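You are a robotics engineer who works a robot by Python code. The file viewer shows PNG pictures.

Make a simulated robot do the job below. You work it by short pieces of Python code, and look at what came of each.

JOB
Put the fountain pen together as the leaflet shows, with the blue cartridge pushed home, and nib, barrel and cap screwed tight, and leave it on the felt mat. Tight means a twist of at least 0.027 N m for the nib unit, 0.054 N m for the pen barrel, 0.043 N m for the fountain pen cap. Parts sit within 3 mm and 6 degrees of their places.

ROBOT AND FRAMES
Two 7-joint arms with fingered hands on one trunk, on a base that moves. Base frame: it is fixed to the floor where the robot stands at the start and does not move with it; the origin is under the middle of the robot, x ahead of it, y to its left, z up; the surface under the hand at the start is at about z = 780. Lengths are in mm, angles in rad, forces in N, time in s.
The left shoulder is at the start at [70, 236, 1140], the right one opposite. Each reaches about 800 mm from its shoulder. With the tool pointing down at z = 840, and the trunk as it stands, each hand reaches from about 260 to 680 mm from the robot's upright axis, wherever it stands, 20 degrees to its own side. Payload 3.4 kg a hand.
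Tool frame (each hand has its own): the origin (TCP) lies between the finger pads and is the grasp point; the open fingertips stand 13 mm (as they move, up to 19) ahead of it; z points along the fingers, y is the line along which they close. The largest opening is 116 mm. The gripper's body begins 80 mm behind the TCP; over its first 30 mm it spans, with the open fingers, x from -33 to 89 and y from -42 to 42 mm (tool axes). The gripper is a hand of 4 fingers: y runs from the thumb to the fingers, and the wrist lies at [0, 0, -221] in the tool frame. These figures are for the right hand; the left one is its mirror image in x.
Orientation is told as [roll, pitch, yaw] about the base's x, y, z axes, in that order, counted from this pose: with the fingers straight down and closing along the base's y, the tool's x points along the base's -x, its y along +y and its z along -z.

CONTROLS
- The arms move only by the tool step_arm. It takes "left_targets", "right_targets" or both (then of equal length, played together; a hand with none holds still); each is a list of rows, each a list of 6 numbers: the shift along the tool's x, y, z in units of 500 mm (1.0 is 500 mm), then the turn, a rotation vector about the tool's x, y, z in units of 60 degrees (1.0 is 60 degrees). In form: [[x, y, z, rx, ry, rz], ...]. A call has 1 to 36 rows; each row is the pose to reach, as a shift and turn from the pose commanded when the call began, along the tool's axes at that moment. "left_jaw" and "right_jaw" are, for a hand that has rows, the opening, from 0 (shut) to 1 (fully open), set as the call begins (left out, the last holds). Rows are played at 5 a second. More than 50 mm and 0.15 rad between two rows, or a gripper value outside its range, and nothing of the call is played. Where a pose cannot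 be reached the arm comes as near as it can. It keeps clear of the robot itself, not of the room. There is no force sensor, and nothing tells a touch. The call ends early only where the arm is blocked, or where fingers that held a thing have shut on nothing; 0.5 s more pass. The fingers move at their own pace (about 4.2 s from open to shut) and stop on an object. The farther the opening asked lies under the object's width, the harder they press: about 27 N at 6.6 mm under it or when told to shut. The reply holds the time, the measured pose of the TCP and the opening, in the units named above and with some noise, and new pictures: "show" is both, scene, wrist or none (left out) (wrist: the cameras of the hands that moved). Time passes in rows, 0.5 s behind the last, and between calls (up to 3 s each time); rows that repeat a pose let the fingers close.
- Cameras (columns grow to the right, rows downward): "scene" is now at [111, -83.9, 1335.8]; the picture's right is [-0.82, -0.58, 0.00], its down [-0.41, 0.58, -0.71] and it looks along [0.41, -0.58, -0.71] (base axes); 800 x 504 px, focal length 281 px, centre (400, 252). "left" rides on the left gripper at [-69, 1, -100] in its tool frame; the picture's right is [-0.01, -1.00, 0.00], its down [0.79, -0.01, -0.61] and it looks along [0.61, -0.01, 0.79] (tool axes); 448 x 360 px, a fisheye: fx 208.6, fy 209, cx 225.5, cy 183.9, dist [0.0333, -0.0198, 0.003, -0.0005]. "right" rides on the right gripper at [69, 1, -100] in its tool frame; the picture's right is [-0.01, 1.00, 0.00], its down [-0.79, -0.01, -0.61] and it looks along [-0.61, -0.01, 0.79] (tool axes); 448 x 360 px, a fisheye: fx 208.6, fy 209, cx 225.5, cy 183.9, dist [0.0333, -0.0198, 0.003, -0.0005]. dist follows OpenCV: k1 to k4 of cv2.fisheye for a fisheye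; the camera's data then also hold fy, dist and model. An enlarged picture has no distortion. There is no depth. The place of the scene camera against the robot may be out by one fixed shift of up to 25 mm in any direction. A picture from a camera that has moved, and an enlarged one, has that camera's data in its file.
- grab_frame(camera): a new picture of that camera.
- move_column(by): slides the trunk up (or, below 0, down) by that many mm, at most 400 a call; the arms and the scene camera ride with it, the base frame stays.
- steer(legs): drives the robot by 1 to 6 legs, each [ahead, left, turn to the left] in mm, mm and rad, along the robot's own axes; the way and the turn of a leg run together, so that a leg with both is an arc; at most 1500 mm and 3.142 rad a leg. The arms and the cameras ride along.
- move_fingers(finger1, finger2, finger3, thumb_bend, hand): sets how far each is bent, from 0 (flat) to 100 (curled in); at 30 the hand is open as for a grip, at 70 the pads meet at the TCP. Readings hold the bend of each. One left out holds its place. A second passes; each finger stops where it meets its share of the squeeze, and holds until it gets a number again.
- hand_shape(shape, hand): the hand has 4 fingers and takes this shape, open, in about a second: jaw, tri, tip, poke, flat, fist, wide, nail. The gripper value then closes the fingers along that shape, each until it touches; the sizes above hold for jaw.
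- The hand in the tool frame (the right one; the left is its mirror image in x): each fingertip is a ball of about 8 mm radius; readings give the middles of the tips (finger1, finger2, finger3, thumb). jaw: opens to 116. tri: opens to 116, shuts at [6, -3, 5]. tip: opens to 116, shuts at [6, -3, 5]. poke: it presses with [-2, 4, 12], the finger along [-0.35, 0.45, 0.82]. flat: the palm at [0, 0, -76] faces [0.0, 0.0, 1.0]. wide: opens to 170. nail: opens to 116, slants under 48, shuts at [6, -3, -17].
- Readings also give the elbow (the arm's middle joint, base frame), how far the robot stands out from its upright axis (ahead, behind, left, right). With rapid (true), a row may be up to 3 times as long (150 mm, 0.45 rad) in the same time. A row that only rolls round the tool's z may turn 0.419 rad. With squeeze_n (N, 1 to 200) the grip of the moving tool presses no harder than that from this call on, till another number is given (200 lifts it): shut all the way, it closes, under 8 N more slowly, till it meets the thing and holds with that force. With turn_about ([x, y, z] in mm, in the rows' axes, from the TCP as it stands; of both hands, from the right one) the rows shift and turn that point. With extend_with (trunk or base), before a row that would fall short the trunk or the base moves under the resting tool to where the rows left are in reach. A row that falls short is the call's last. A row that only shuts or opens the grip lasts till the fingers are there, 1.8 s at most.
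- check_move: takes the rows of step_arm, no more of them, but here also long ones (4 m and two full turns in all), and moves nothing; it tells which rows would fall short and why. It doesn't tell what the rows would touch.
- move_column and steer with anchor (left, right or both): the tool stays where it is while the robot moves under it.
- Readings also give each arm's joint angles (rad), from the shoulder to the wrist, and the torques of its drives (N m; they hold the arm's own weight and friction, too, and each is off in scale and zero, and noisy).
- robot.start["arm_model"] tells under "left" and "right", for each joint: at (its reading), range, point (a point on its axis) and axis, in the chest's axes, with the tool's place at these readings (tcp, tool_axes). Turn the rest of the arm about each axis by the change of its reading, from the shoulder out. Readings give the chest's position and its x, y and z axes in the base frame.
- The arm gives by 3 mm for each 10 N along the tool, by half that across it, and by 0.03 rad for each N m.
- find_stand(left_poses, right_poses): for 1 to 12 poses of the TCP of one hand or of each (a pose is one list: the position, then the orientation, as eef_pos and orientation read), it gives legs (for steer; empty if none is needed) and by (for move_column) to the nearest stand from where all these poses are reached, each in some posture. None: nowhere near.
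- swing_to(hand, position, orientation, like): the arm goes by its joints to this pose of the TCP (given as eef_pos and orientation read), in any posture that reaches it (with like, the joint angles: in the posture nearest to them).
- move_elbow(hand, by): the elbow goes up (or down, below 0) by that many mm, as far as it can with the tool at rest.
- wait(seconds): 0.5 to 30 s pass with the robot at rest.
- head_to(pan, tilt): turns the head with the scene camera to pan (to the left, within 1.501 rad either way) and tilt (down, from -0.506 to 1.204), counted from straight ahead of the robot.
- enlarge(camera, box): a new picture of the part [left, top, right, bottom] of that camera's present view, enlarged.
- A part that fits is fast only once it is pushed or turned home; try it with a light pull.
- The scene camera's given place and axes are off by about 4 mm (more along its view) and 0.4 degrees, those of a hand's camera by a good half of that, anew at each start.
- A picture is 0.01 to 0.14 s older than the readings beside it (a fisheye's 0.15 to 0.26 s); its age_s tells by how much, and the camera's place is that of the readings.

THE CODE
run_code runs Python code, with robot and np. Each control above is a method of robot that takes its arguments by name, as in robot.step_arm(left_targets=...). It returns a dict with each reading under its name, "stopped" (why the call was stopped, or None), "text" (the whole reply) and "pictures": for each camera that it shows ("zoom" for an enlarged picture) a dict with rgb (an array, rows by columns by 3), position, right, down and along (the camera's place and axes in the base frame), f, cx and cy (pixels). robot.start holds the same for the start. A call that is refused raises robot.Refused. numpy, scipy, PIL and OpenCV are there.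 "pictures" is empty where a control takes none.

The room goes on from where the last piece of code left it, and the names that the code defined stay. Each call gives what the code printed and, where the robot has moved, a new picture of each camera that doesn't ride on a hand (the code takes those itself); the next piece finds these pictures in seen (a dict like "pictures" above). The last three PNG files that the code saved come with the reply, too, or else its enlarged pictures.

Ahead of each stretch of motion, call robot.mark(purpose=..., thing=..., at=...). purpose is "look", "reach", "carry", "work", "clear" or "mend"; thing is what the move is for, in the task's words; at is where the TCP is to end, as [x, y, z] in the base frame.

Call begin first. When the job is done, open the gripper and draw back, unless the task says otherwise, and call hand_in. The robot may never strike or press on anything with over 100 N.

Request:
begin()

```text
The code runs in /workdir/runs/start0.
clock: 0.0
left_eef_pos: [475.6, -39.3, 1190.2]
left_orientation: [0.002, 0.001, 0.001]
left_finger_gap: 116.0
left_shape: jaw
left_bend: [30.0, 30.0, 30.0, 30.0]
left_fingertips: [[-19.2, 66.1, 4.9], [19.2, 66.0, 4.4], [18.4, -66.0, 5.4], [-19.0, -65.5, 4.9]]
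left_joint angles: [2.084, -0.119, -1.382, 0.759, -1.283, 2.011, -0.578]
left_joint torques: [13.7, 3.55, 3.91, -2.7, 0.31, -0.03, 0.05]
left_elbow: [300.3, 176.2, 1277.5]
right_eef_pos: [389.4, -444.2, 1029.2]
right_orientation: [0.002, 0.002, 0.0]
right_finger_gap: 115.7
right_shape: jaw
right_bend: [30.0, 30.0, 30.0, 30.0]
right_fingertips: [[19.4, 65.7, 5.2], [-18.8, 66.0, 4.6], [-19.0, -66.0, 4.7], [18.9, -66.7, 5.3]]
right_joint angles: [0.075, 1.747, 0.154, 1.843, 1.805, -1.74, -1.271]
right_joint torques: [8.31, 8.94, 8.64, -1.12, -0.1, -0.14, 0.04]
right_elbow: [94.0, -506.1, 1196.2]
trunk travel left (down, up): [-647.0, 293.0]
robot x, y, heading: [-2.1, 2.0, 0.003]
stands out: [571.0, 263.0, 292.0, 571.0]
chest position: [3.4, -2.4, 1140.1]
chest axes: [[1.0, 0.0, -0.0024], [0.0, 1.0, 0.0019], [0.0024, -0.0019, 1.0]]
head pan, tilt: [-0.953, 0.785]
at 0 s; pictures: scene
```

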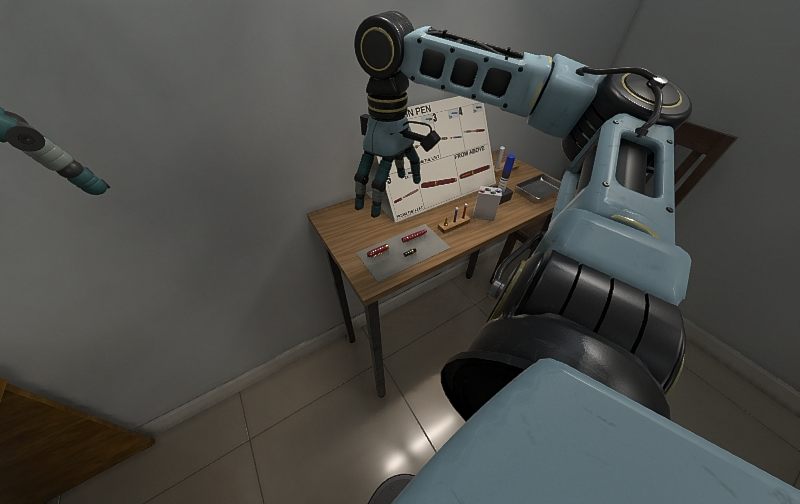

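```python
from PIL import Image
import json
print(robot.start.keys())
print(json.dumps(robot.start["arm_model"]))
def save(p,name,scale=1):
    im=Image.fromarray(np.asarray(p['rgb']).astype(np.uint8))
    if scale!=1: im=im.resize((int(im.width*scale),int(im.height*scale)),Image.LANCZOS)
    im.save(name)
r=robot.enlarge(camera='scene',box=[340,190,480,290]); z1=r['pictures']['zoom']; save(z1,'z1.png')
print({k:v for k,v in z1.items() if k!='rgb'}, z1['rgb'].shape)
r=robot.enlarge(camera='scene',box=[370,90,520,230]); z2=r['pictures']['zoom']; save(z2,'z2.png')
r=robot.grab_frame(camera='right'); pr=r['pictures']['right']; save(pr,'r.png',2)
print({k:v for k,v in pr.items() if k!='rgb'})
```

```text
dict_keys(['stopped', 'text', 'clock', 'left_eef_pos', 'left_orientation', 'left_finger_gap', 'left_shape', 'left_bend', 'left_fingertips', 'left_joint angles', 'left_joint torques', 'left_elbow', 'right_eef_pos', 'right_orientation', 'right_finger_gap', 'right_shape', 'right_bend', 'right_fingertips', 'right_joint angles', 'right_joint torques', 'right_elbow', 'trunk travel left (down, up)', 'robot x, y, heading', 'stands out', 'chest position', 'chest axes', 'head pan, tilt', 'pictures', 'arm_model'])
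{"left": {"at": [2.08427, -0.11956, -1.38178, 0.75992, -1.28194, 2.00992, -0.57701], "range": [[-1.15192, 2.96706], [-0.40143, 2.56563], [-2.56563, 2.56563], [0.03491, 2.51327], [-2.86234, 2.86234], [-2.00713, 2.00713], [-3.00197, 3.00197]], "point": [[67.3, 171.4, -0.1], [67.3, 238.3, -0.2], [138.1, 228.6, 40.0], [297.9, 178.0, 136.9], [366.8, 122.3, 186.0], [468.4, -34.0, 274.6], [468.6, -34.1, 219.6]], "axis": [[0.0, -1.0, 0.0019], [-0.4932, 0.0017, 0.8699], [-0.8637, 0.1183, -0.4899], [0.465, -0.1882, -0.8651], [-0.4921, 0.7573, -0.4292], [0.8379, 0.5458, 0.0024], [-0.0045, 0.0025, 1.0]], "slides": [false, false, false, false, false, false, false], "tcp": [469.4, -34.5, 53.2], "tool_axes": [[-1.0, -0.0003, -0.0045], [-0.0003, 1.0, -0.0025], [0.0045, -0.0025, -1.0]]}, "right": {"at": [0.07487, 1.74742, 0.15411, 1.84377, 1.80432, -1.73974, -1.2713], "range": [[-1.15192, 2.96706], [-0.40143, 2.56563], [-2.56563, 2.56563], [0.03491, 2.51327], [-2.86234, 2.86234], [-2.00713, 2.00713], [-3.00197, 3.00197]], "point": [[67.3, -167.0, 0.6], [67.3, -233.9, 0.7], [66.2, -314.7, 15.2], [91.5, -502.3, 55.6], [190.0, -500.9, 78.9], [384.2, -440.7, 114.1], [384.5, -440.8, 59.1]], "axis": [[0.0, -1.0, 0.0019], [-0.997, -0.0001, -0.0773], [-0.0136, -0.9841, 0.1771], [-0.2283, 0.1755, 0.9577], [0.9411, 0.2918, 0.1708], [0.2955, -0.9553, 0.0038], [0.0038, -0.0028, -1.0]], "slides": [false, false, false, false, false, false, false], "tcp": [385.1, -441.3, -107.3], "tool_axes": [[-1.0, -0.0004, -0.0038], [-0.0004, 1.0, -0.0029], [0.0038, -0.0028, -1.0]]}}
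{'position': array([ 111. ,  -83.9, 1335.8]), 'right': array([-8.153e-01, -5.791e-01,  8.000e-04]), 'down': array([-0.411 ,  0.5777, -0.7052]), 'along': array([ 0.4079, -0.5753, -0.709 ]), 'f': 1415.9, 'cx': 349.6, 'cy': 312.5, 'age_s': 0.021} (504, 800, 3)
{'position': array([ 321.9, -445.2, 1130.2]), 'right': array([0.0088, 1.    , 0.002 ]), 'down': array([ 0.7949, -0.0082,  0.6067]), 'along': array([ 0.6067, -0.0037, -0.7949]), 'f': 208.6, 'cx': 225.5, 'cy': 183.9, 'fy': 209.0, 'dist': array([ 0.0333, -0.0198,  0.003 , -0.0005]), 'model': 'fisheye', 'age_s': 0.176}
at 0 s; pictures: z1.png, z2.png, r.png
```

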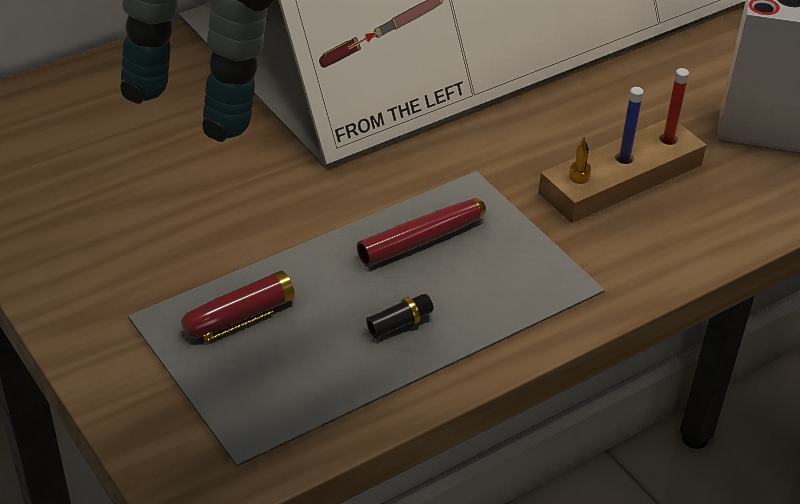

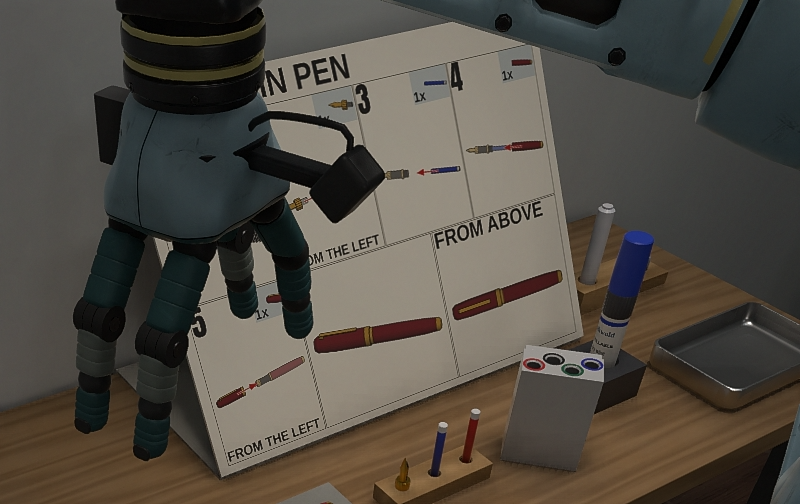

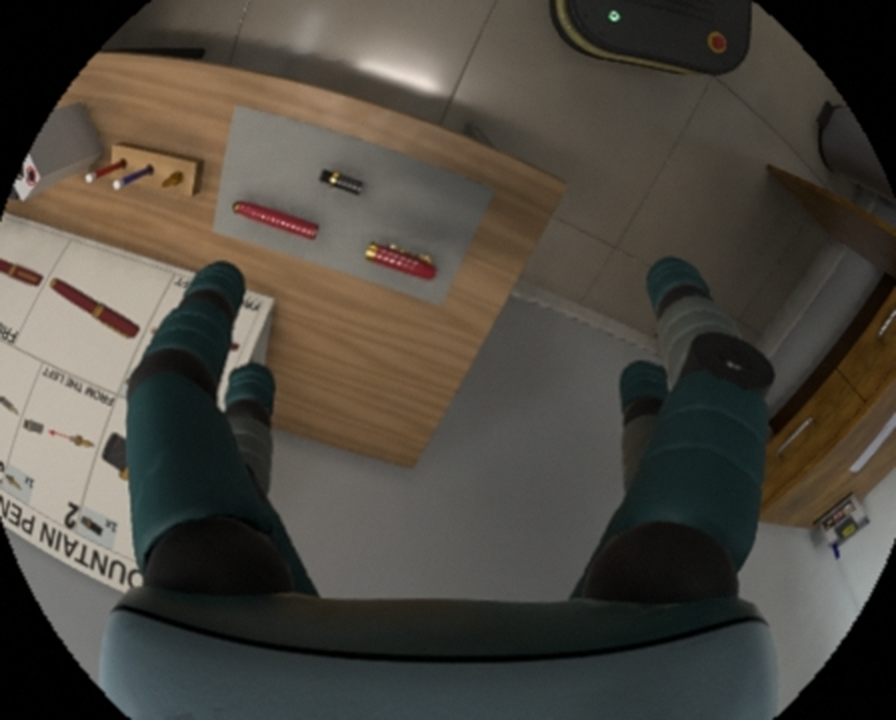

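```python
r=robot.enlarge(camera='right',box=[0,170,110,300]); zz=r['pictures']['zoom']; 
Image.fromarray(zz['rgb']).rotate(180).save('z1.png')
r=robot.enlarge(camera='scene',box=[360,220,440,270]); z2=r['pictures']['zoom']; save(z2,'z2.png')
r=robot.enlarge(camera='right',box=[100,60,240,160]); z3=r['pictures']['zoom']; save(z3,'z3.png',2)
print({k:v for k,v in z3.items() if k!='rgb'}, z3['rgb'].shape)
```

```text
{'position': array([ 321.9, -445.2, 1130.2]), 'right': array([0.0088, 1.    , 0.002 ]), 'down': array([ 0.7949, -0.0082,  0.6067]), 'along': array([ 0.6067, -0.0037, -0.7949]), 'f': 520.0, 'cx': 407.1, 'cy': 454.4, 'age_s': 0.176} (448, 448, 3)
at 0 s; pictures: z1.png, z2.png, z3.png
```

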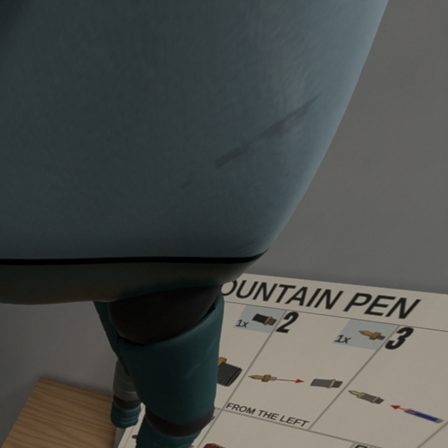

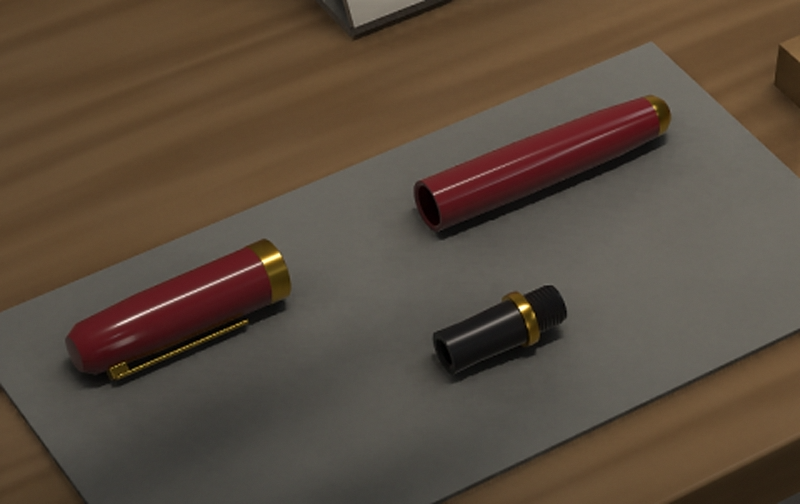

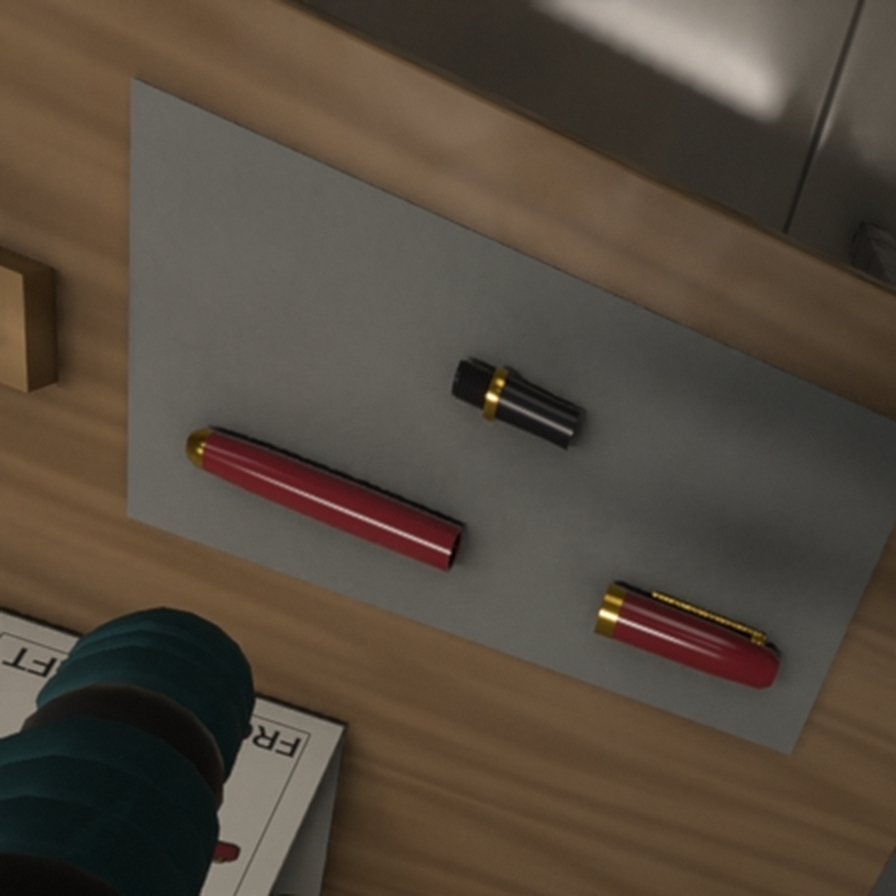

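```python
import cv2
from scipy.spatial.transform import Rotation as Rot
np.set_printoptions(precision=3,suppress=True,linewidth=150)
def ray(p,u,v):
    if p.get('model')=='fisheye':
        K=np.array([[p['f'],0,p['cx']],[0,p['fy'],p['cy']],[0,0,1.]])
        x,y=cv2.fisheye.undistortPoints(np.array([[[u,v]]],float),K,np.array(p['dist'],float))[0,0]
    else:
        x=(u-p['cx'])/p['f']; y=(v-p['cy'])/p['f']
    d=np.array(p['right'])*x+np.array(p['down'])*y+np.array(p['along'])
    return np.array(p['position'],float),d/np.linalg.norm(d)
def onz(p,u,v,z):
    o,d=ray(p,u,v); return o+d*(z-o[2])/d[2]
def tri(*obs):
    A=np.zeros((3,3));b=np.zeros(3);rs=[]
    for p,u,v in obs:
        o,d=ray(p,u,v);M=np.eye(3)-np.outer(d,d);A+=M;b+=M@o;rs.append((o,M))
    x=np.linalg.solve(A,b)
    return x,[round(float(np.linalg.norm(M@(x-o))),2) for o,M in rs]
def proj(p,X):
    X=np.atleast_2d(np.array(X,float))-p['position']
    c=np.stack([X@p['right'],X@p['down'],X@p['along']],1)
    if p.get('model')=='fisheye':
        r=np.hypot(c[:,0],c[:,1]);th=np.arctan2(r,c[:,2]);k=p['dist']
        td=th*(1+k[0]*th**2+k[1]*th**4+k[2]*th**6+k[3]*th**8)
        return np.stack([p['cx']+p['f']*td*c[:,0]/r,p['cy']+p['fy']*td*c[:,1]/r],1)
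    return np.stack([p['cx']+p['f']*c[:,0]/c[:,2],p['cy']+p['f']*c[:,1]/c[:,2]],1)
s0=robot.start['pictures']['scene']
for n,a,b in [('mat c1',(478,171),(128/2,516/2)),('mat c2',(604,290),(134/2,76/2)),('mat c3',(128,316),(791/2,754/2))]:
    print(n,tri((z1,*a),(z3,*b)),onz(z1,*a,780),onz(z3,*b,780))
print('c4',onz(z1,238,463,780))
for n,a,b in [('bar open',(428,205),(457/2,548/2)),('bar end',(670,114),(187/2,444/2)),('sec front',(443,356),(576/2,428/2)),('sec back',(560,303),(457/2,379/2)),('cap open',(280,268),(603/2,608/2)),('cap end',(72,352),(778/2,670/2))]:
    print(n,tri((z2,*a),(z3,*b)),onz(z2,*a,789),onz(z3,*b,789))
for n,a in [('desk c1',(307,213)),('desk c2',(365,302)),('edge',(553,208)),('far',(527,159))]:
    print(n,onz(s0,*a,780))
for n,a in [('leg',(381,397)),('leg',(353,342)),('leg',(470,278)),('wall',(155,432)),('wall',(345,338)),('cab',(155,443)),('wall2',(700,350)),('wall2',(799,410))]:
    print(n,onz(s0,*a,0))
print(onz(z1,326,166,780),onz(z1,575,221,780),onz(z1,703,167,780))
```

```text
mat c1 (array([ 417.494, -649.285,  810.861]), [2.49, 2.49]) [ 437.487 -680.699  780.   ] [ 424.589 -670.754  780.   ]
mat c2 (array([ 313.971, -609.188,  805.002]), [1.52, 1.52]) [ 324.464 -632.434  780.   ] [ 312.179 -623.074  780.   ]
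mat c3 (array([ 514.029, -453.433,  791.813]), [5.01, 5.01]) [ 528.893 -461.725  780.   ] [ 515.024 -455.006  780.   ]
c4 [ 414.75  -415.847  780.   ]
bar open (array([ 429.659, -553.072,  810.36 ]), [3.82, 3.82]) [ 446.417 -570.769  789.   ] [ 433.108 -561.973  789.   ]
bar end (array([ 397.42 , -624.591,  810.269]), [2.21, 2.21]) [ 410.725 -644.876  789.   ] [ 400.589 -638.014  789.   ]
sec front (array([ 396.956, -512.929,  804.241]), [3.57, 3.57]) [ 408.546 -523.744  789.   ] [ 397.126 -517.81   789.   ]
sec back (array([ 381.925, -543.973,  808.043]), [2.42, 2.42]) [ 393.836 -559.266  789.   ] [ 383.285 -551.139  789.   ]
cap open (array([ 450.516, -512.273,  806.139]), [3.49, 3.49]) [ 465.293 -525.495  789.   ] [ 453.702 -517.042  789.   ]
cap end (array([ 475.326, -456.427,  803.868]), [5.16, 5.16]) [ 491.522 -466.567  789.   ] [ 476.699 -458.575  789.   ]
desk c1 [ 779.11  -505.535  780.   ]
desk c2 [ 401.563 -350.48   780.   ]
edge [ 137.208 -995.715  780.   ]
far [  316.121 -1286.81    780.   ]
leg [ 423.315 -380.073    0.   ]
leg [ 700.462 -502.907    0.   ]
leg [  398.646 -1233.441     0.   ]
wall [1094.96   261.068    0.   ]
wall [ 748.827 -495.509    0.   ]
cab [1054.032  278.468    0.   ]
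wall2 [ -737.688 -1472.974     0.   ]
wall2 [-1075.846 -1381.492     0.   ]
[ 516.471 -630.414  780.   ] [ 366.293 -674.491  780.   ] [ 326.427 -764.491  780.   ]
at 0 s; pictures: none, as the robot has not moved
```

```python
r=robot.enlarge(camera='scene',box=[440,100,760,310]); za=r['pictures']['zoom']; save(za,'z1.png')
r=robot.enlarge(camera='scene',box=[330,140,450,225]); zb=r['pictures']['zoom']; save(zb,'z2.png')
print(r['text'])
r=robot.grab_frame(camera='left'); pl=r['pictures']['left']; save(pl,'l.png',2)
```

```text
5.93 times; it has an f, cx and cy of its own
at 0 s; pictures: z1.png, z2.png, l.png
```

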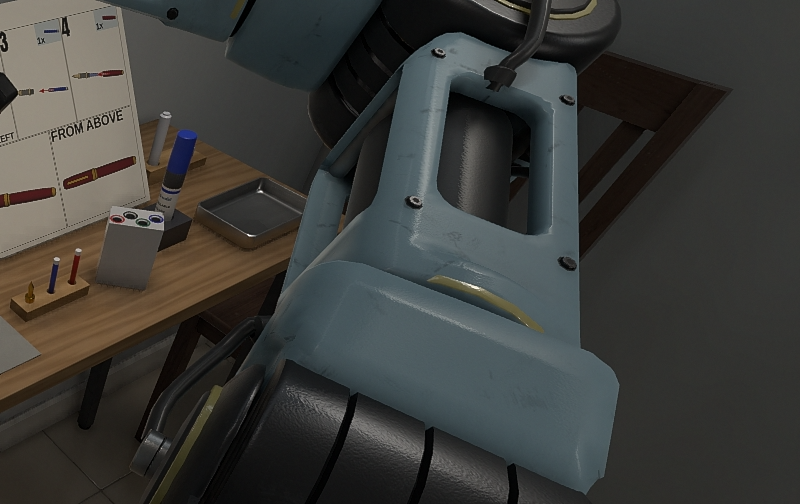

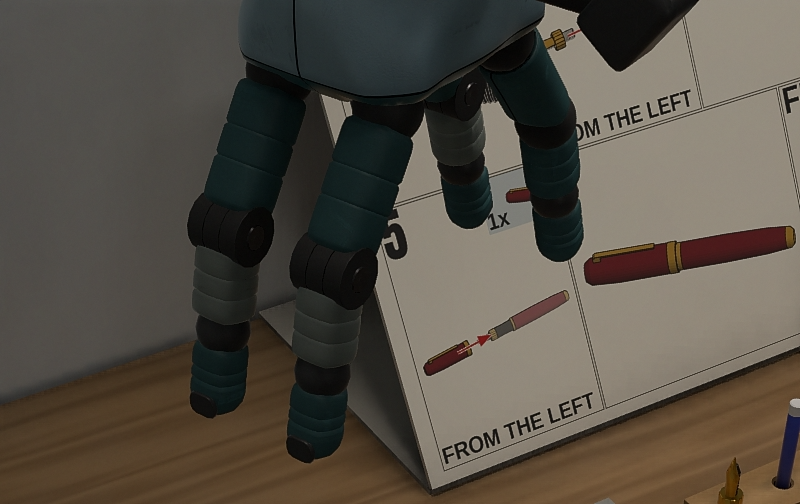

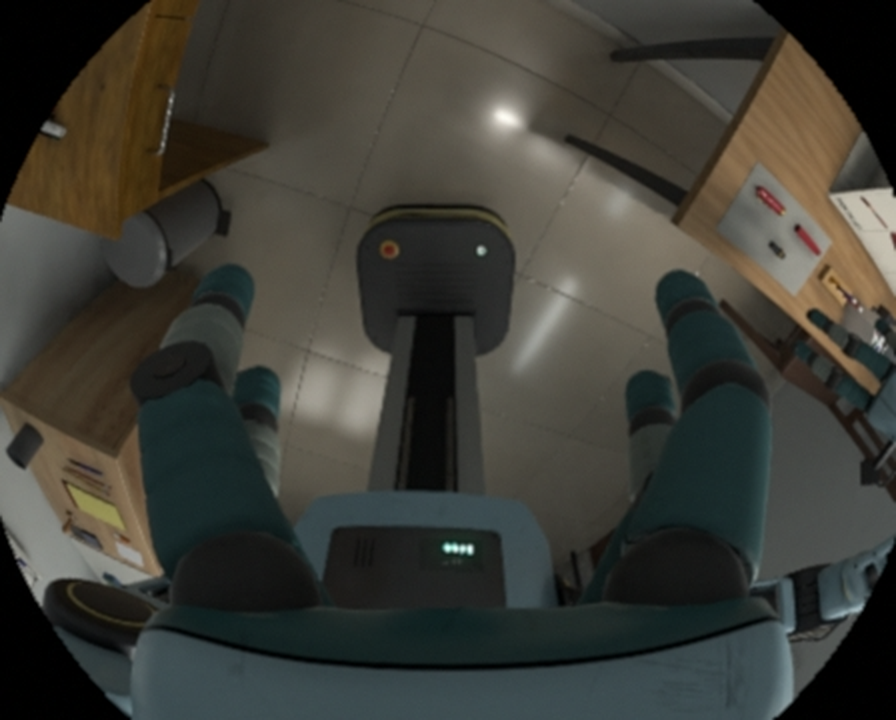

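```python
R0=np.diag([-1.,1,-1])
def Rm(o): return Rot.from_euler('xyz',o).as_matrix()@R0
def ori(R): return Rot.from_matrix(R@R0.T).as_euler('xyz')
S=robot.start
Rr=Rm(S['right_orientation']);Pr=np.array(S['right_eef_pos'])
tips=np.array(S['right_fingertips'])@Rr.T+Pr
print(proj(zb,tips))
th=-0.389
U=np.array([np.cos(th),np.sin(th),0]);V=np.array([-np.sin(th),np.cos(th),0])
def uv(p): return np.array([p@U,p@V,p[2]])
print('chair foot',uv(onz(pl,361,151,0)),uv(onz(za,140,437,0)))
for z in (850,900,950): print('chair top',uv(onz(za,732,88,z)),uv(onz(za,605,55,z)))
print('seat',uv(onz(za,183,322,450)))
print('desk legs',uv(onz(pl,284,69,0)),uv(onz(pl,307,28,0)))
print('base',onz(pl,180,110,250),onz(pl,257,110,250),onz(pl,220,103,250))
r=robot.enlarge(camera='left',box=[270,130,448,320]); zc=r['pictures']['zoom']; save(zc,'z1.png',2)
r=robot.enlarge(camera='left',box=[350,70,430,160]); zd=r['pictures']['zoom']; save(zd,'z2.png',2)
```

```text
[[322.278 473.147]
 [224.243 426.955]
 [471.078 242.   ]
 [562.431 276.388]]
chair foot [  325.801 -1075.697     0.   ] [  742.471 -1079.321     0.   ]
chair top [  363.954 -1835.739   850.   ] [  548.972 -1818.922   850.   ]
chair top [  340.341 -1650.456   900.   ] [  506.316 -1635.37    900.   ]
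chair top [  316.727 -1465.174   950.   ] [  463.66  -1451.819   950.   ]
seat [  701.644 -1011.235   450.   ]
desk legs [ 537.5   -198.806    0.   ] [ 837.947 -206.266    0.   ]
base [222.483 195.043 250.   ] [ 223.206 -201.382  250.   ] [256.203 -11.926 250.   ]
at 0 s; pictures: z1.png, z2.png
```

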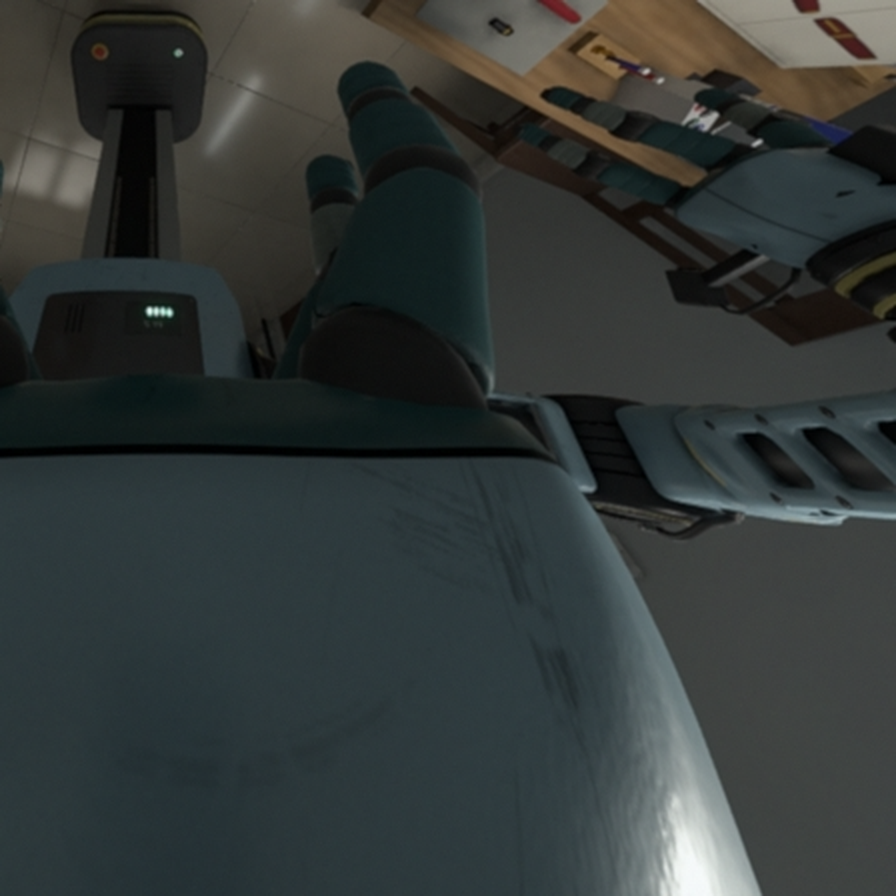

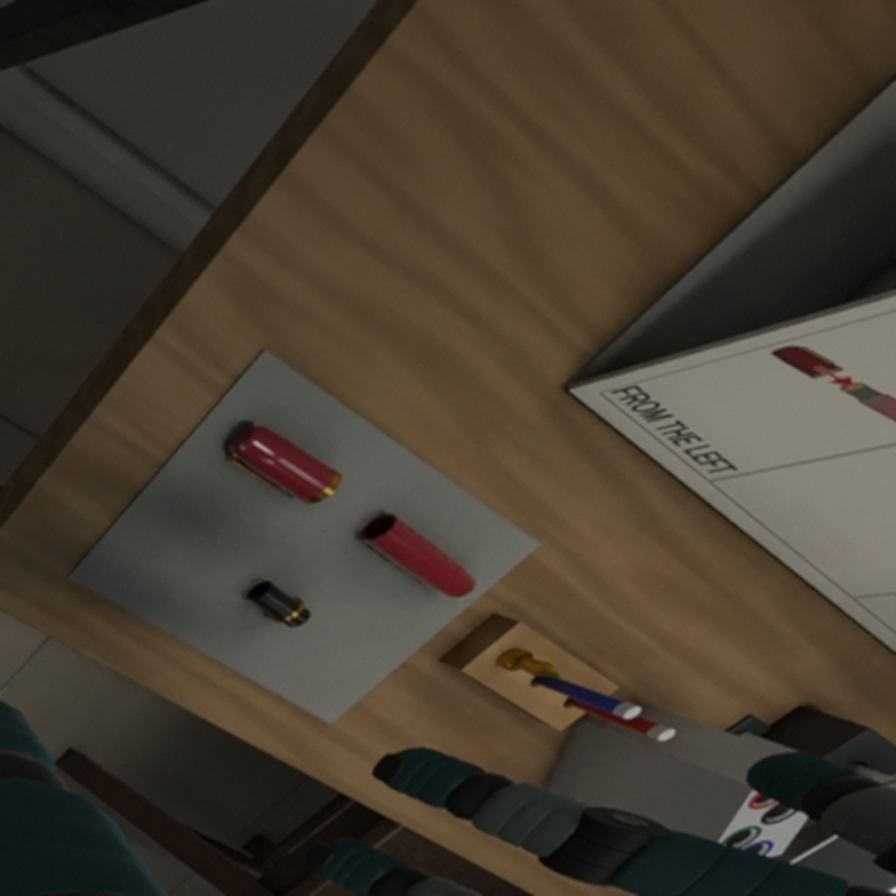

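```python
th=-0.40
U=np.array([np.cos(th),np.sin(th),0]);V=np.array([-np.sin(th),np.cos(th),0]);Z=np.array([0,0,1.])
D=np.stack([U,V,Z],1)
def B(u,v,z): return D@np.array([u,v,z],float)
tgt=B(150,-385,0)[:2]-np.array([-2.1,2.0])
h0=0.003; t=th-h0
tl=Rot.from_euler('z',-h0).as_matrix()[:2,:2]@tgt
A=np.array([[np.sin(t)/t,-(1-np.cos(t))/t],[(1-np.cos(t))/t,np.sin(t)/t]])
al=np.linalg.solve(A,tl);print(al)
robot.mark(purpose='reach',thing='fountain pen parts on the felt mat',at=B(625,-425,1190).tolist())
r=robot.steer(legs=[[float(al[0]),float(al[1]),float(t)]])
print(r['stopped'],r['robot x, y, heading'])
r=robot.head_to(pan=0.0,tilt=0.95)
print(r['text']); last=r
```

```text
[  72.857 -411.557]
None [-14.1, -415.1, -0.402]
clock: 5.0
left_eef_pos: [409.5, -637.5, 1192.2]
left_orientation: [0.001, 0.001, -0.403]
left_finger_gap: 116.0
left_shape: jaw
left_bend: [30.0, 30.0, 30.0, 30.0]
left_fingertips: [[-19.2, 66.1, 4.9], [19.2, 66.0, 4.4], [18.4, -66.0, 5.4], [-19.0, -65.5, 4.9]]
left_joint angles: [2.084, -0.122, -1.382, 0.756, -1.283, 2.012, -0.579]
left_joint torques: [13.71, 3.29, 4.04, -2.14, 0.3, 0.01, 0.05]
left_elbow: [330.9, -373.2, 1278.4]
right_eef_pos: [169.8, -979.0, 1028.3]
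right_orientation: [0.0, 0.001, -0.404]
right_finger_gap: 115.7
right_shape: jaw
right_bend: [30.0, 30.0, 30.0, 30.0]
right_fingertips: [[19.4, 65.7, 5.2], [-18.8, 66.0, 4.6], [-19.0, -66.0, 4.7], [18.9, -66.7, 5.3]]
right_joint angles: [0.073, 1.747, 0.155, 1.843, 1.806, -1.74, -1.272]
right_joint torques: [8.35, 9.08, 8.48, -1.13, -0.08, -0.07, 0.01]
right_elbow: [-121.6, -917.5, 1196.1]
trunk travel left (down, up): [-647.0, 293.0]
robot x, y, heading: [-14.0, -415.1, -0.402]
stands out: [571.0, 263.0, 293.0, 571.0]
chest position: [-10.5, -419.2, 1140.0]
chest axes: [[0.9198, -0.3923, -0.0024], [0.3923, 0.9198, 0.0019], [0.0015, -0.0027, 1.0]]
head pan, tilt: [0.0, 0.949]
at 5 s; pictures: scene
```

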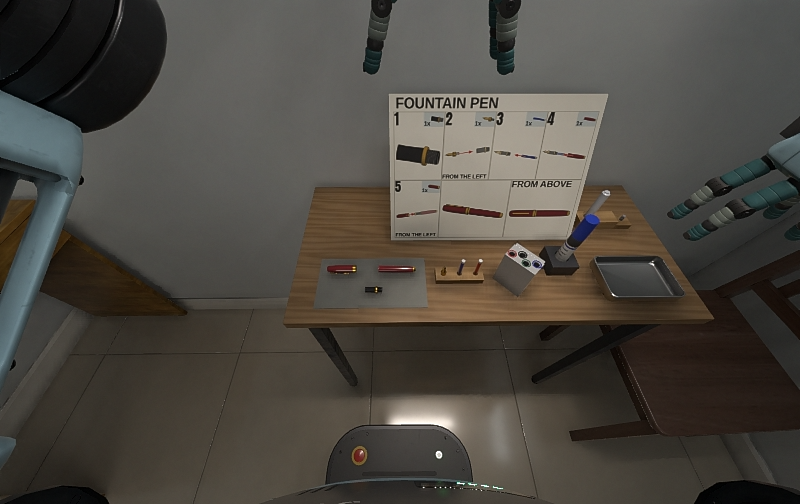

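```python
def zoom(cam,box,name=None,scale=None):
    r=robot.enlarge(camera=cam,box=[int(round(b)) for b in box]); p=r['pictures']['zoom']
    if name: save(p,name,scale or (1 if cam=='scene' else 2))
    return p
s1=seen['scene']
L1=zoom('scene',[385,100,520,185],'z1.png',1.5)
L2=zoom('scene',[480,100,615,185],'z2.png',1.5)
L3=zoom('scene',[385,150,590,260],'z3.png',1.5)
```

```text
at 5 s; pictures: z1.png, z2.png, z3.png
```

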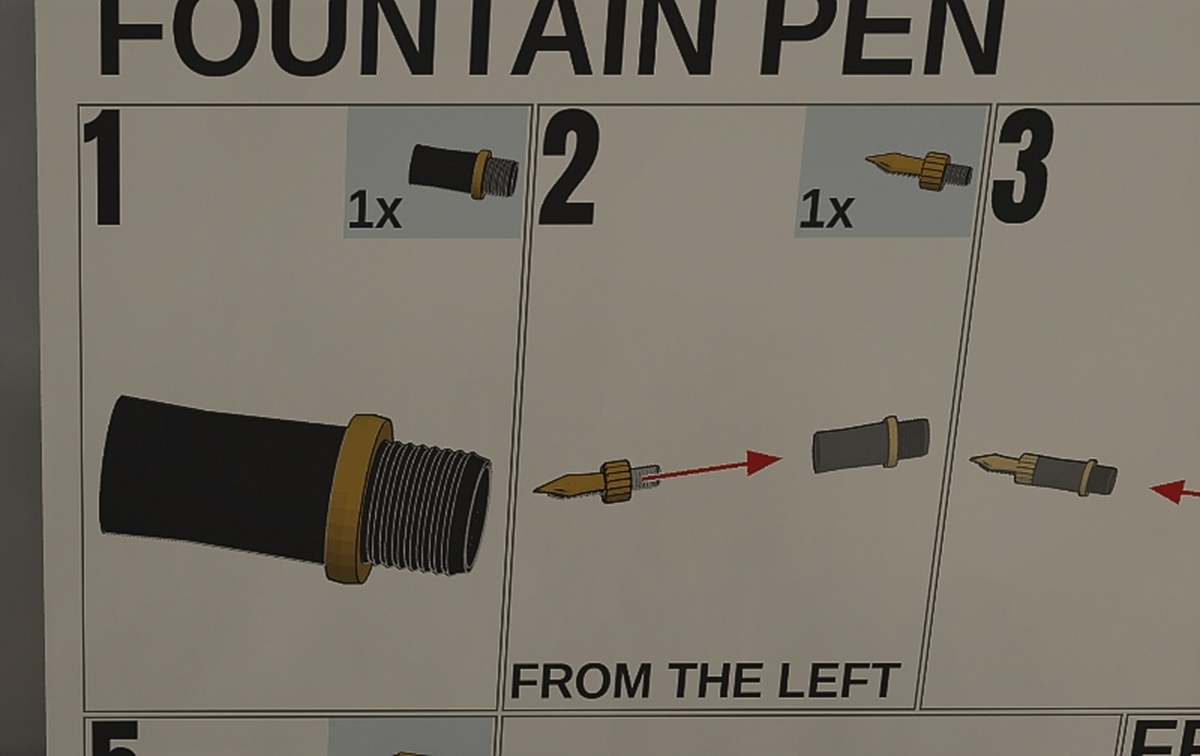

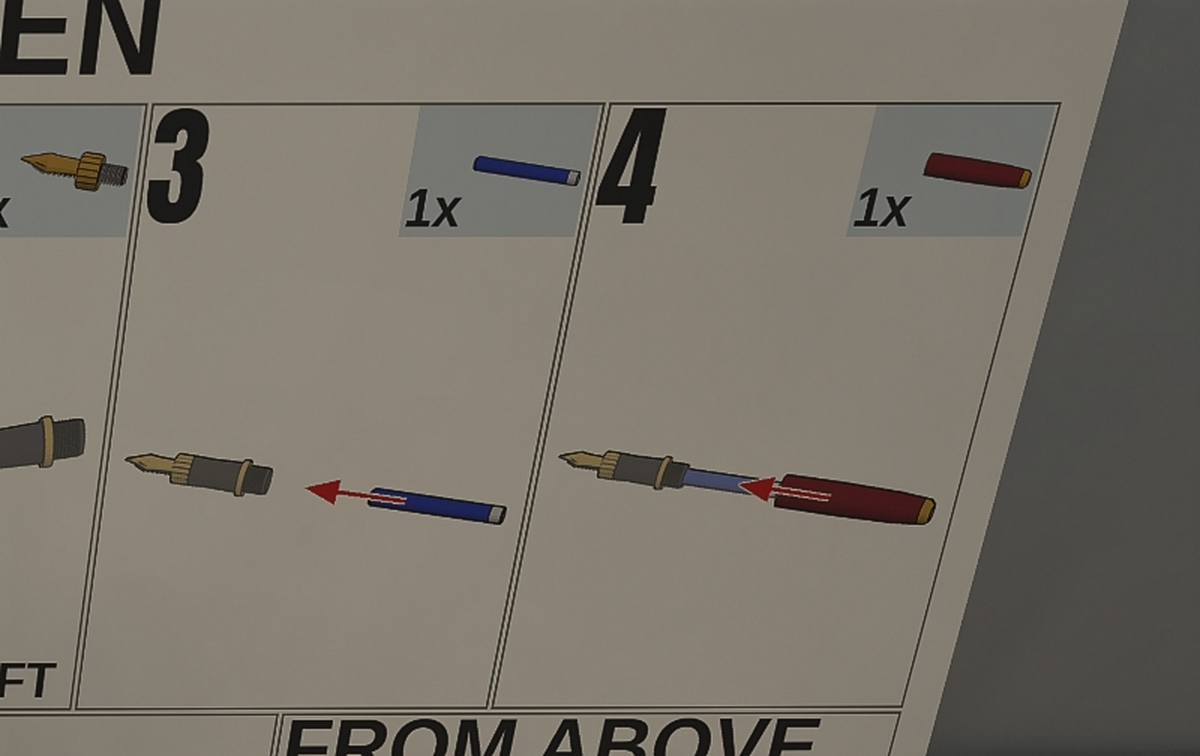

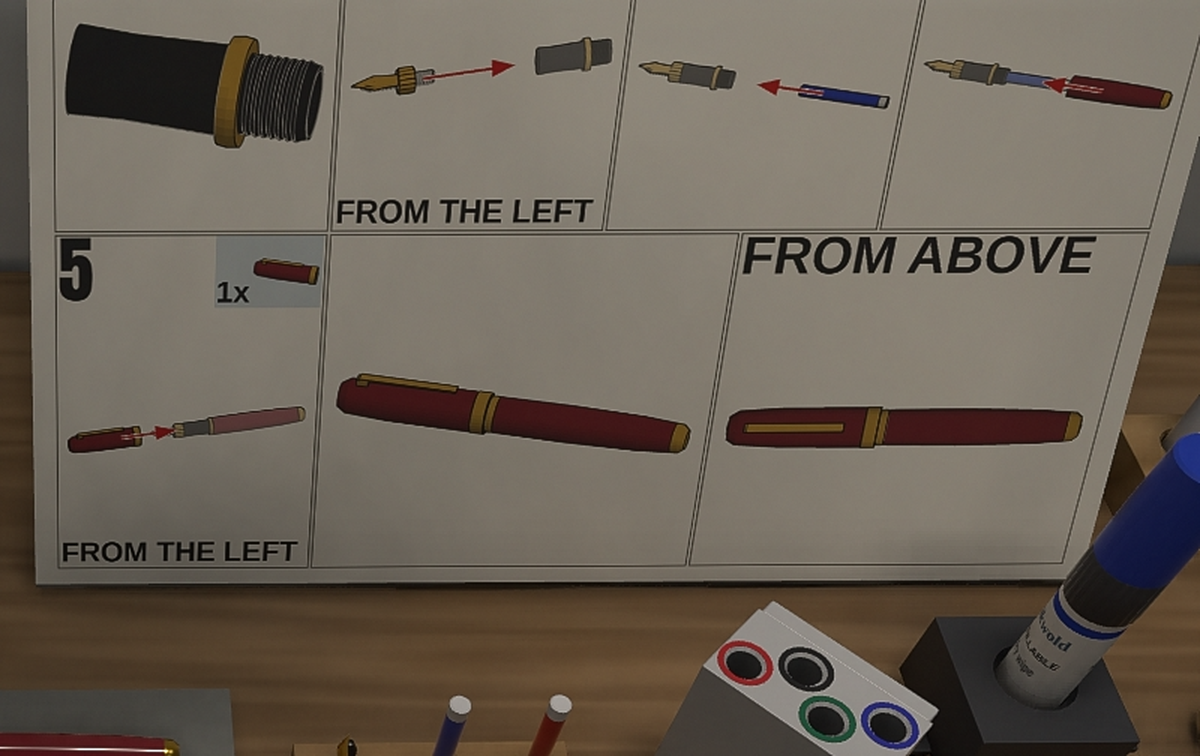

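```python
M1=zoom('scene',[305,235,438,319],'z1.png',2)
M2=zoom('scene',[400,230,533,314],'z2.png',2)
print({k:v for k,v in M1.items() if k!='rgb'})
r=robot.grab_frame(camera='left'); pl=r['pictures']['left']; save(pl,'l.png',2)
```

```text
{'position': array([ 116.8, -473.6, 1320.5]), 'right': array([-0.393, -0.919, -0.002]), 'down': array([-0.748,  0.321, -0.581]), 'along': array([ 0.534, -0.227, -0.814]), 'f': 1685.5, 'cx': 571.0, 'cy': 102.0, 'age_s': 0.039}
at 5 s; pictures: z1.png, z2.png, l.png
```

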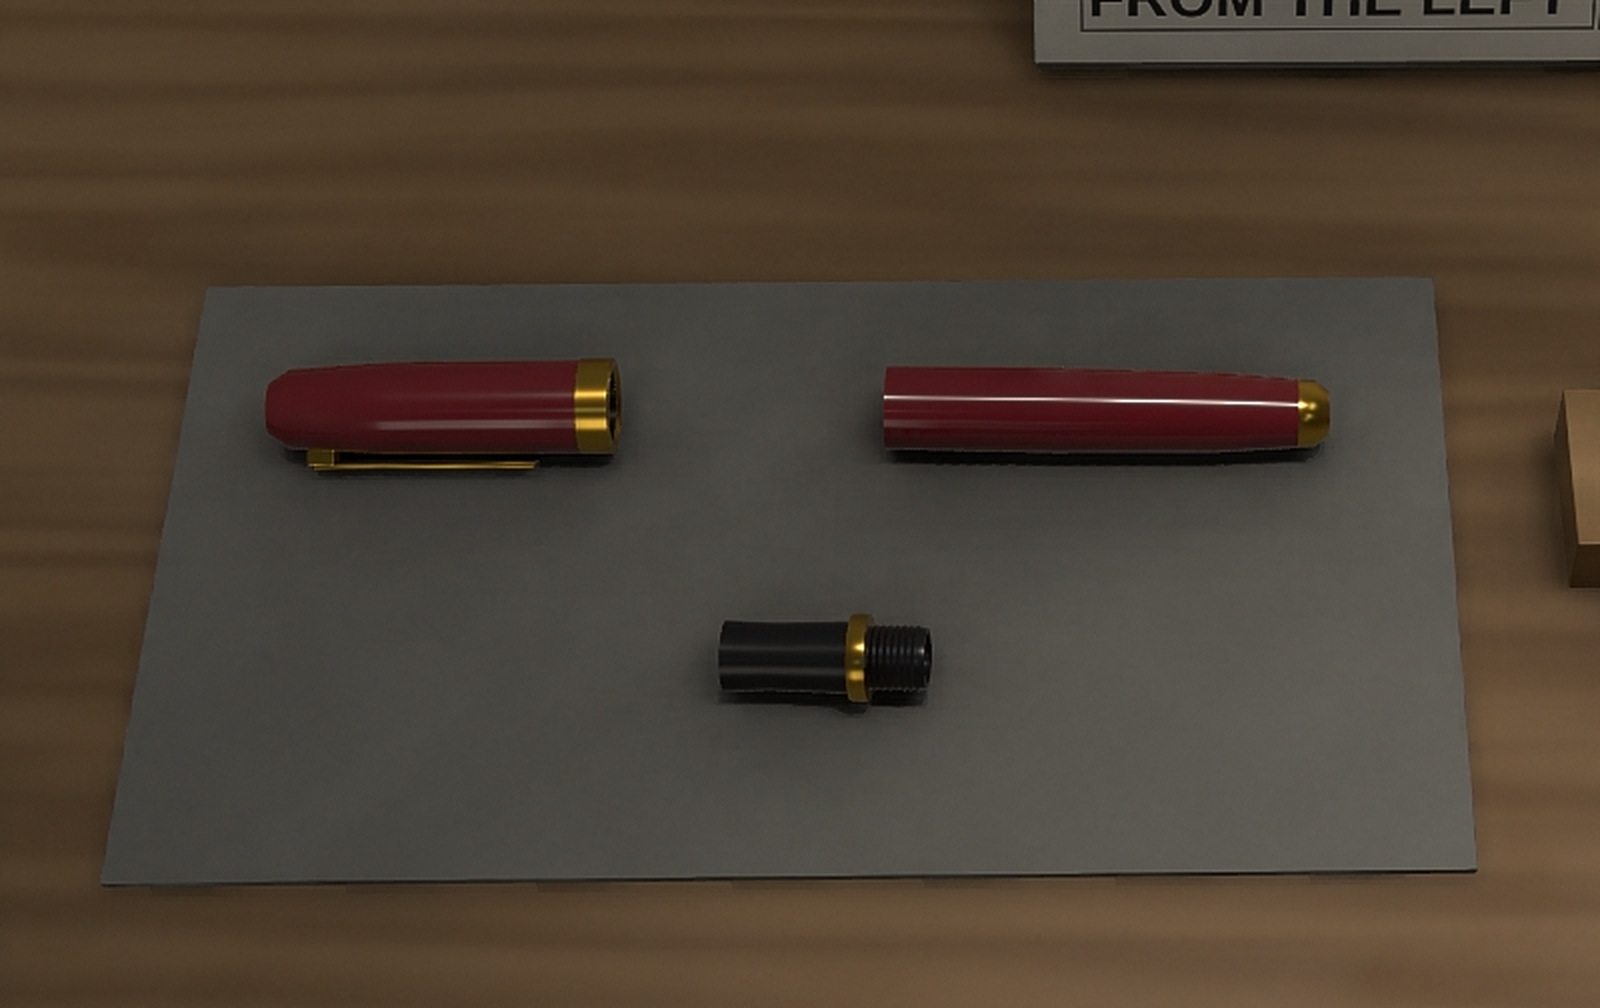

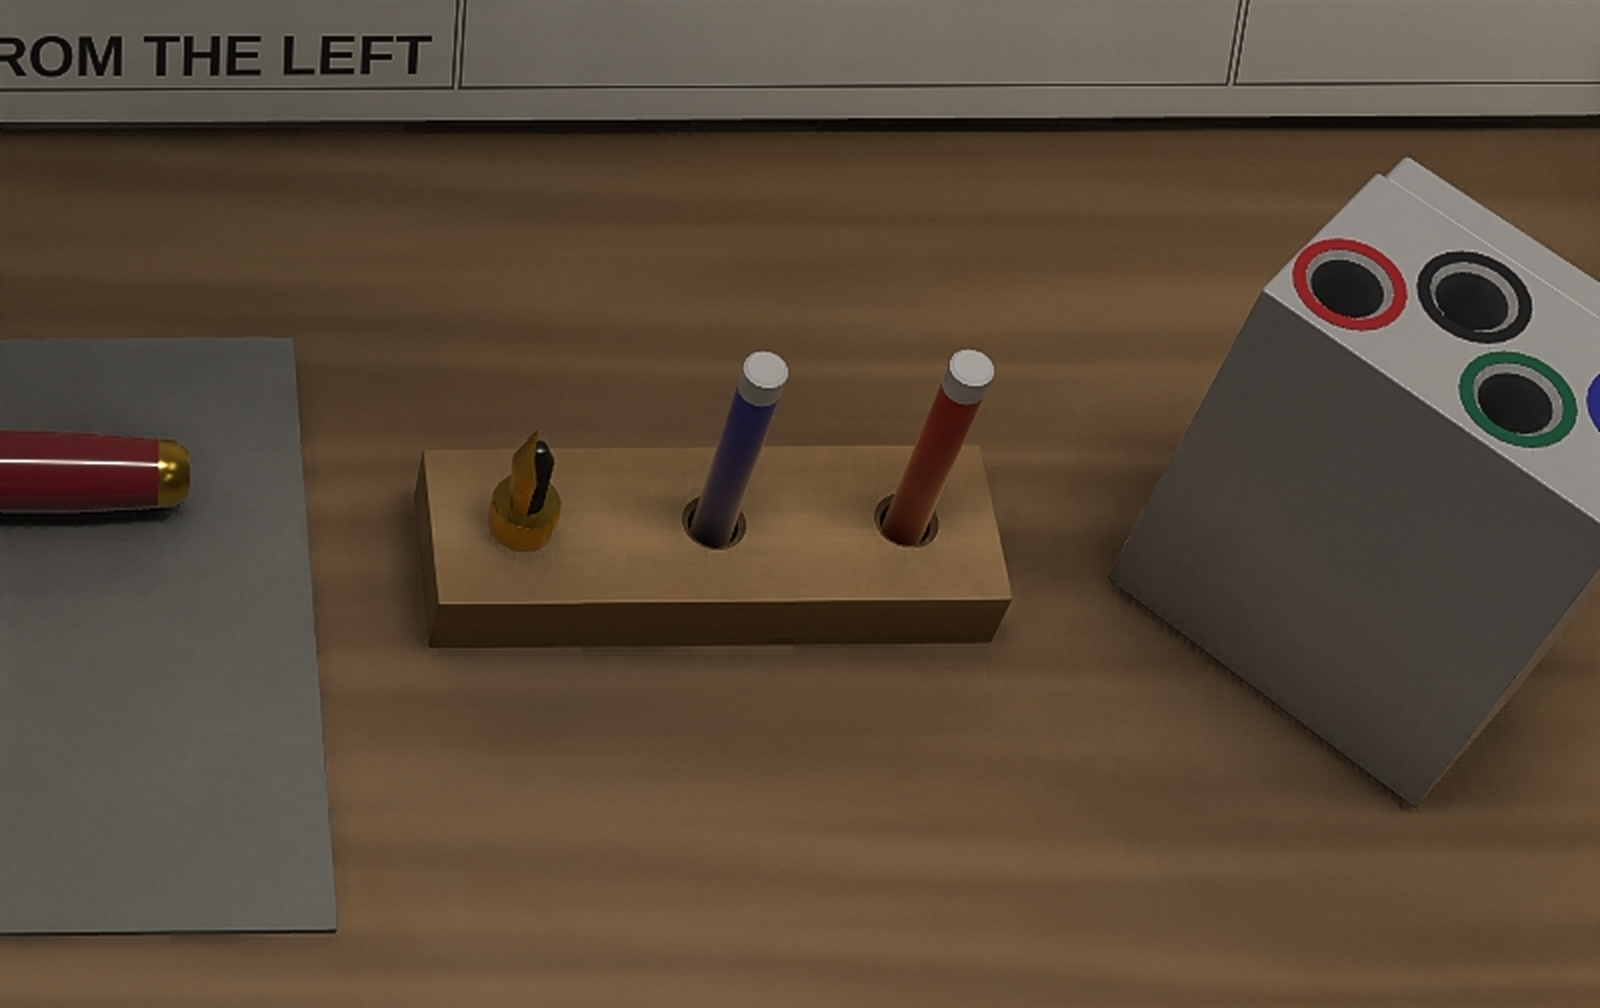

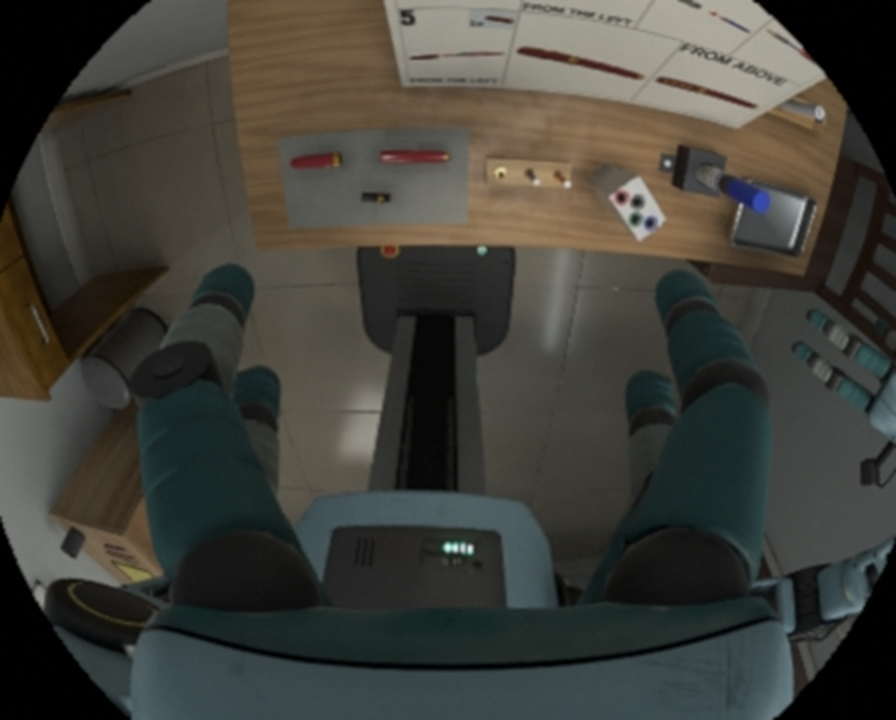

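```python
PL1=zoom('left',[135,40,245,130],'z1.png',3)
PL2=zoom('left',[230,50,305,125],'z2.png',3)
robot.mark(purpose='reach',thing='grip section',at=B(565,-345,800).tolist())
r=robot.hand_shape(shape='tip',hand='left')
print(r['left_bend'],r['left_fingertips'],r['left_finger_gap'])
r=robot.hand_shape(shape='tri',hand='right')
print(r['right_bend'],r['right_fingertips'],r['right_finger_gap']); last=r
```

```text
[30.0, 30.0, 30.0, 30.0] [[-19.2, 66.1, 4.9], [19.2, 66.0, 4.4], [18.4, -66.0, 5.4], [-19.0, -65.5, 4.9]] 116.0
[30.0, 30.0, 30.0, 30.0] [[19.4, 65.7, 5.2], [-18.8, 66.0, 4.6], [-19.0, -66.0, 4.7], [18.9, -66.7, 5.3]] 115.7
at 7 s; pictures: scene, z1.png, z2.png
```

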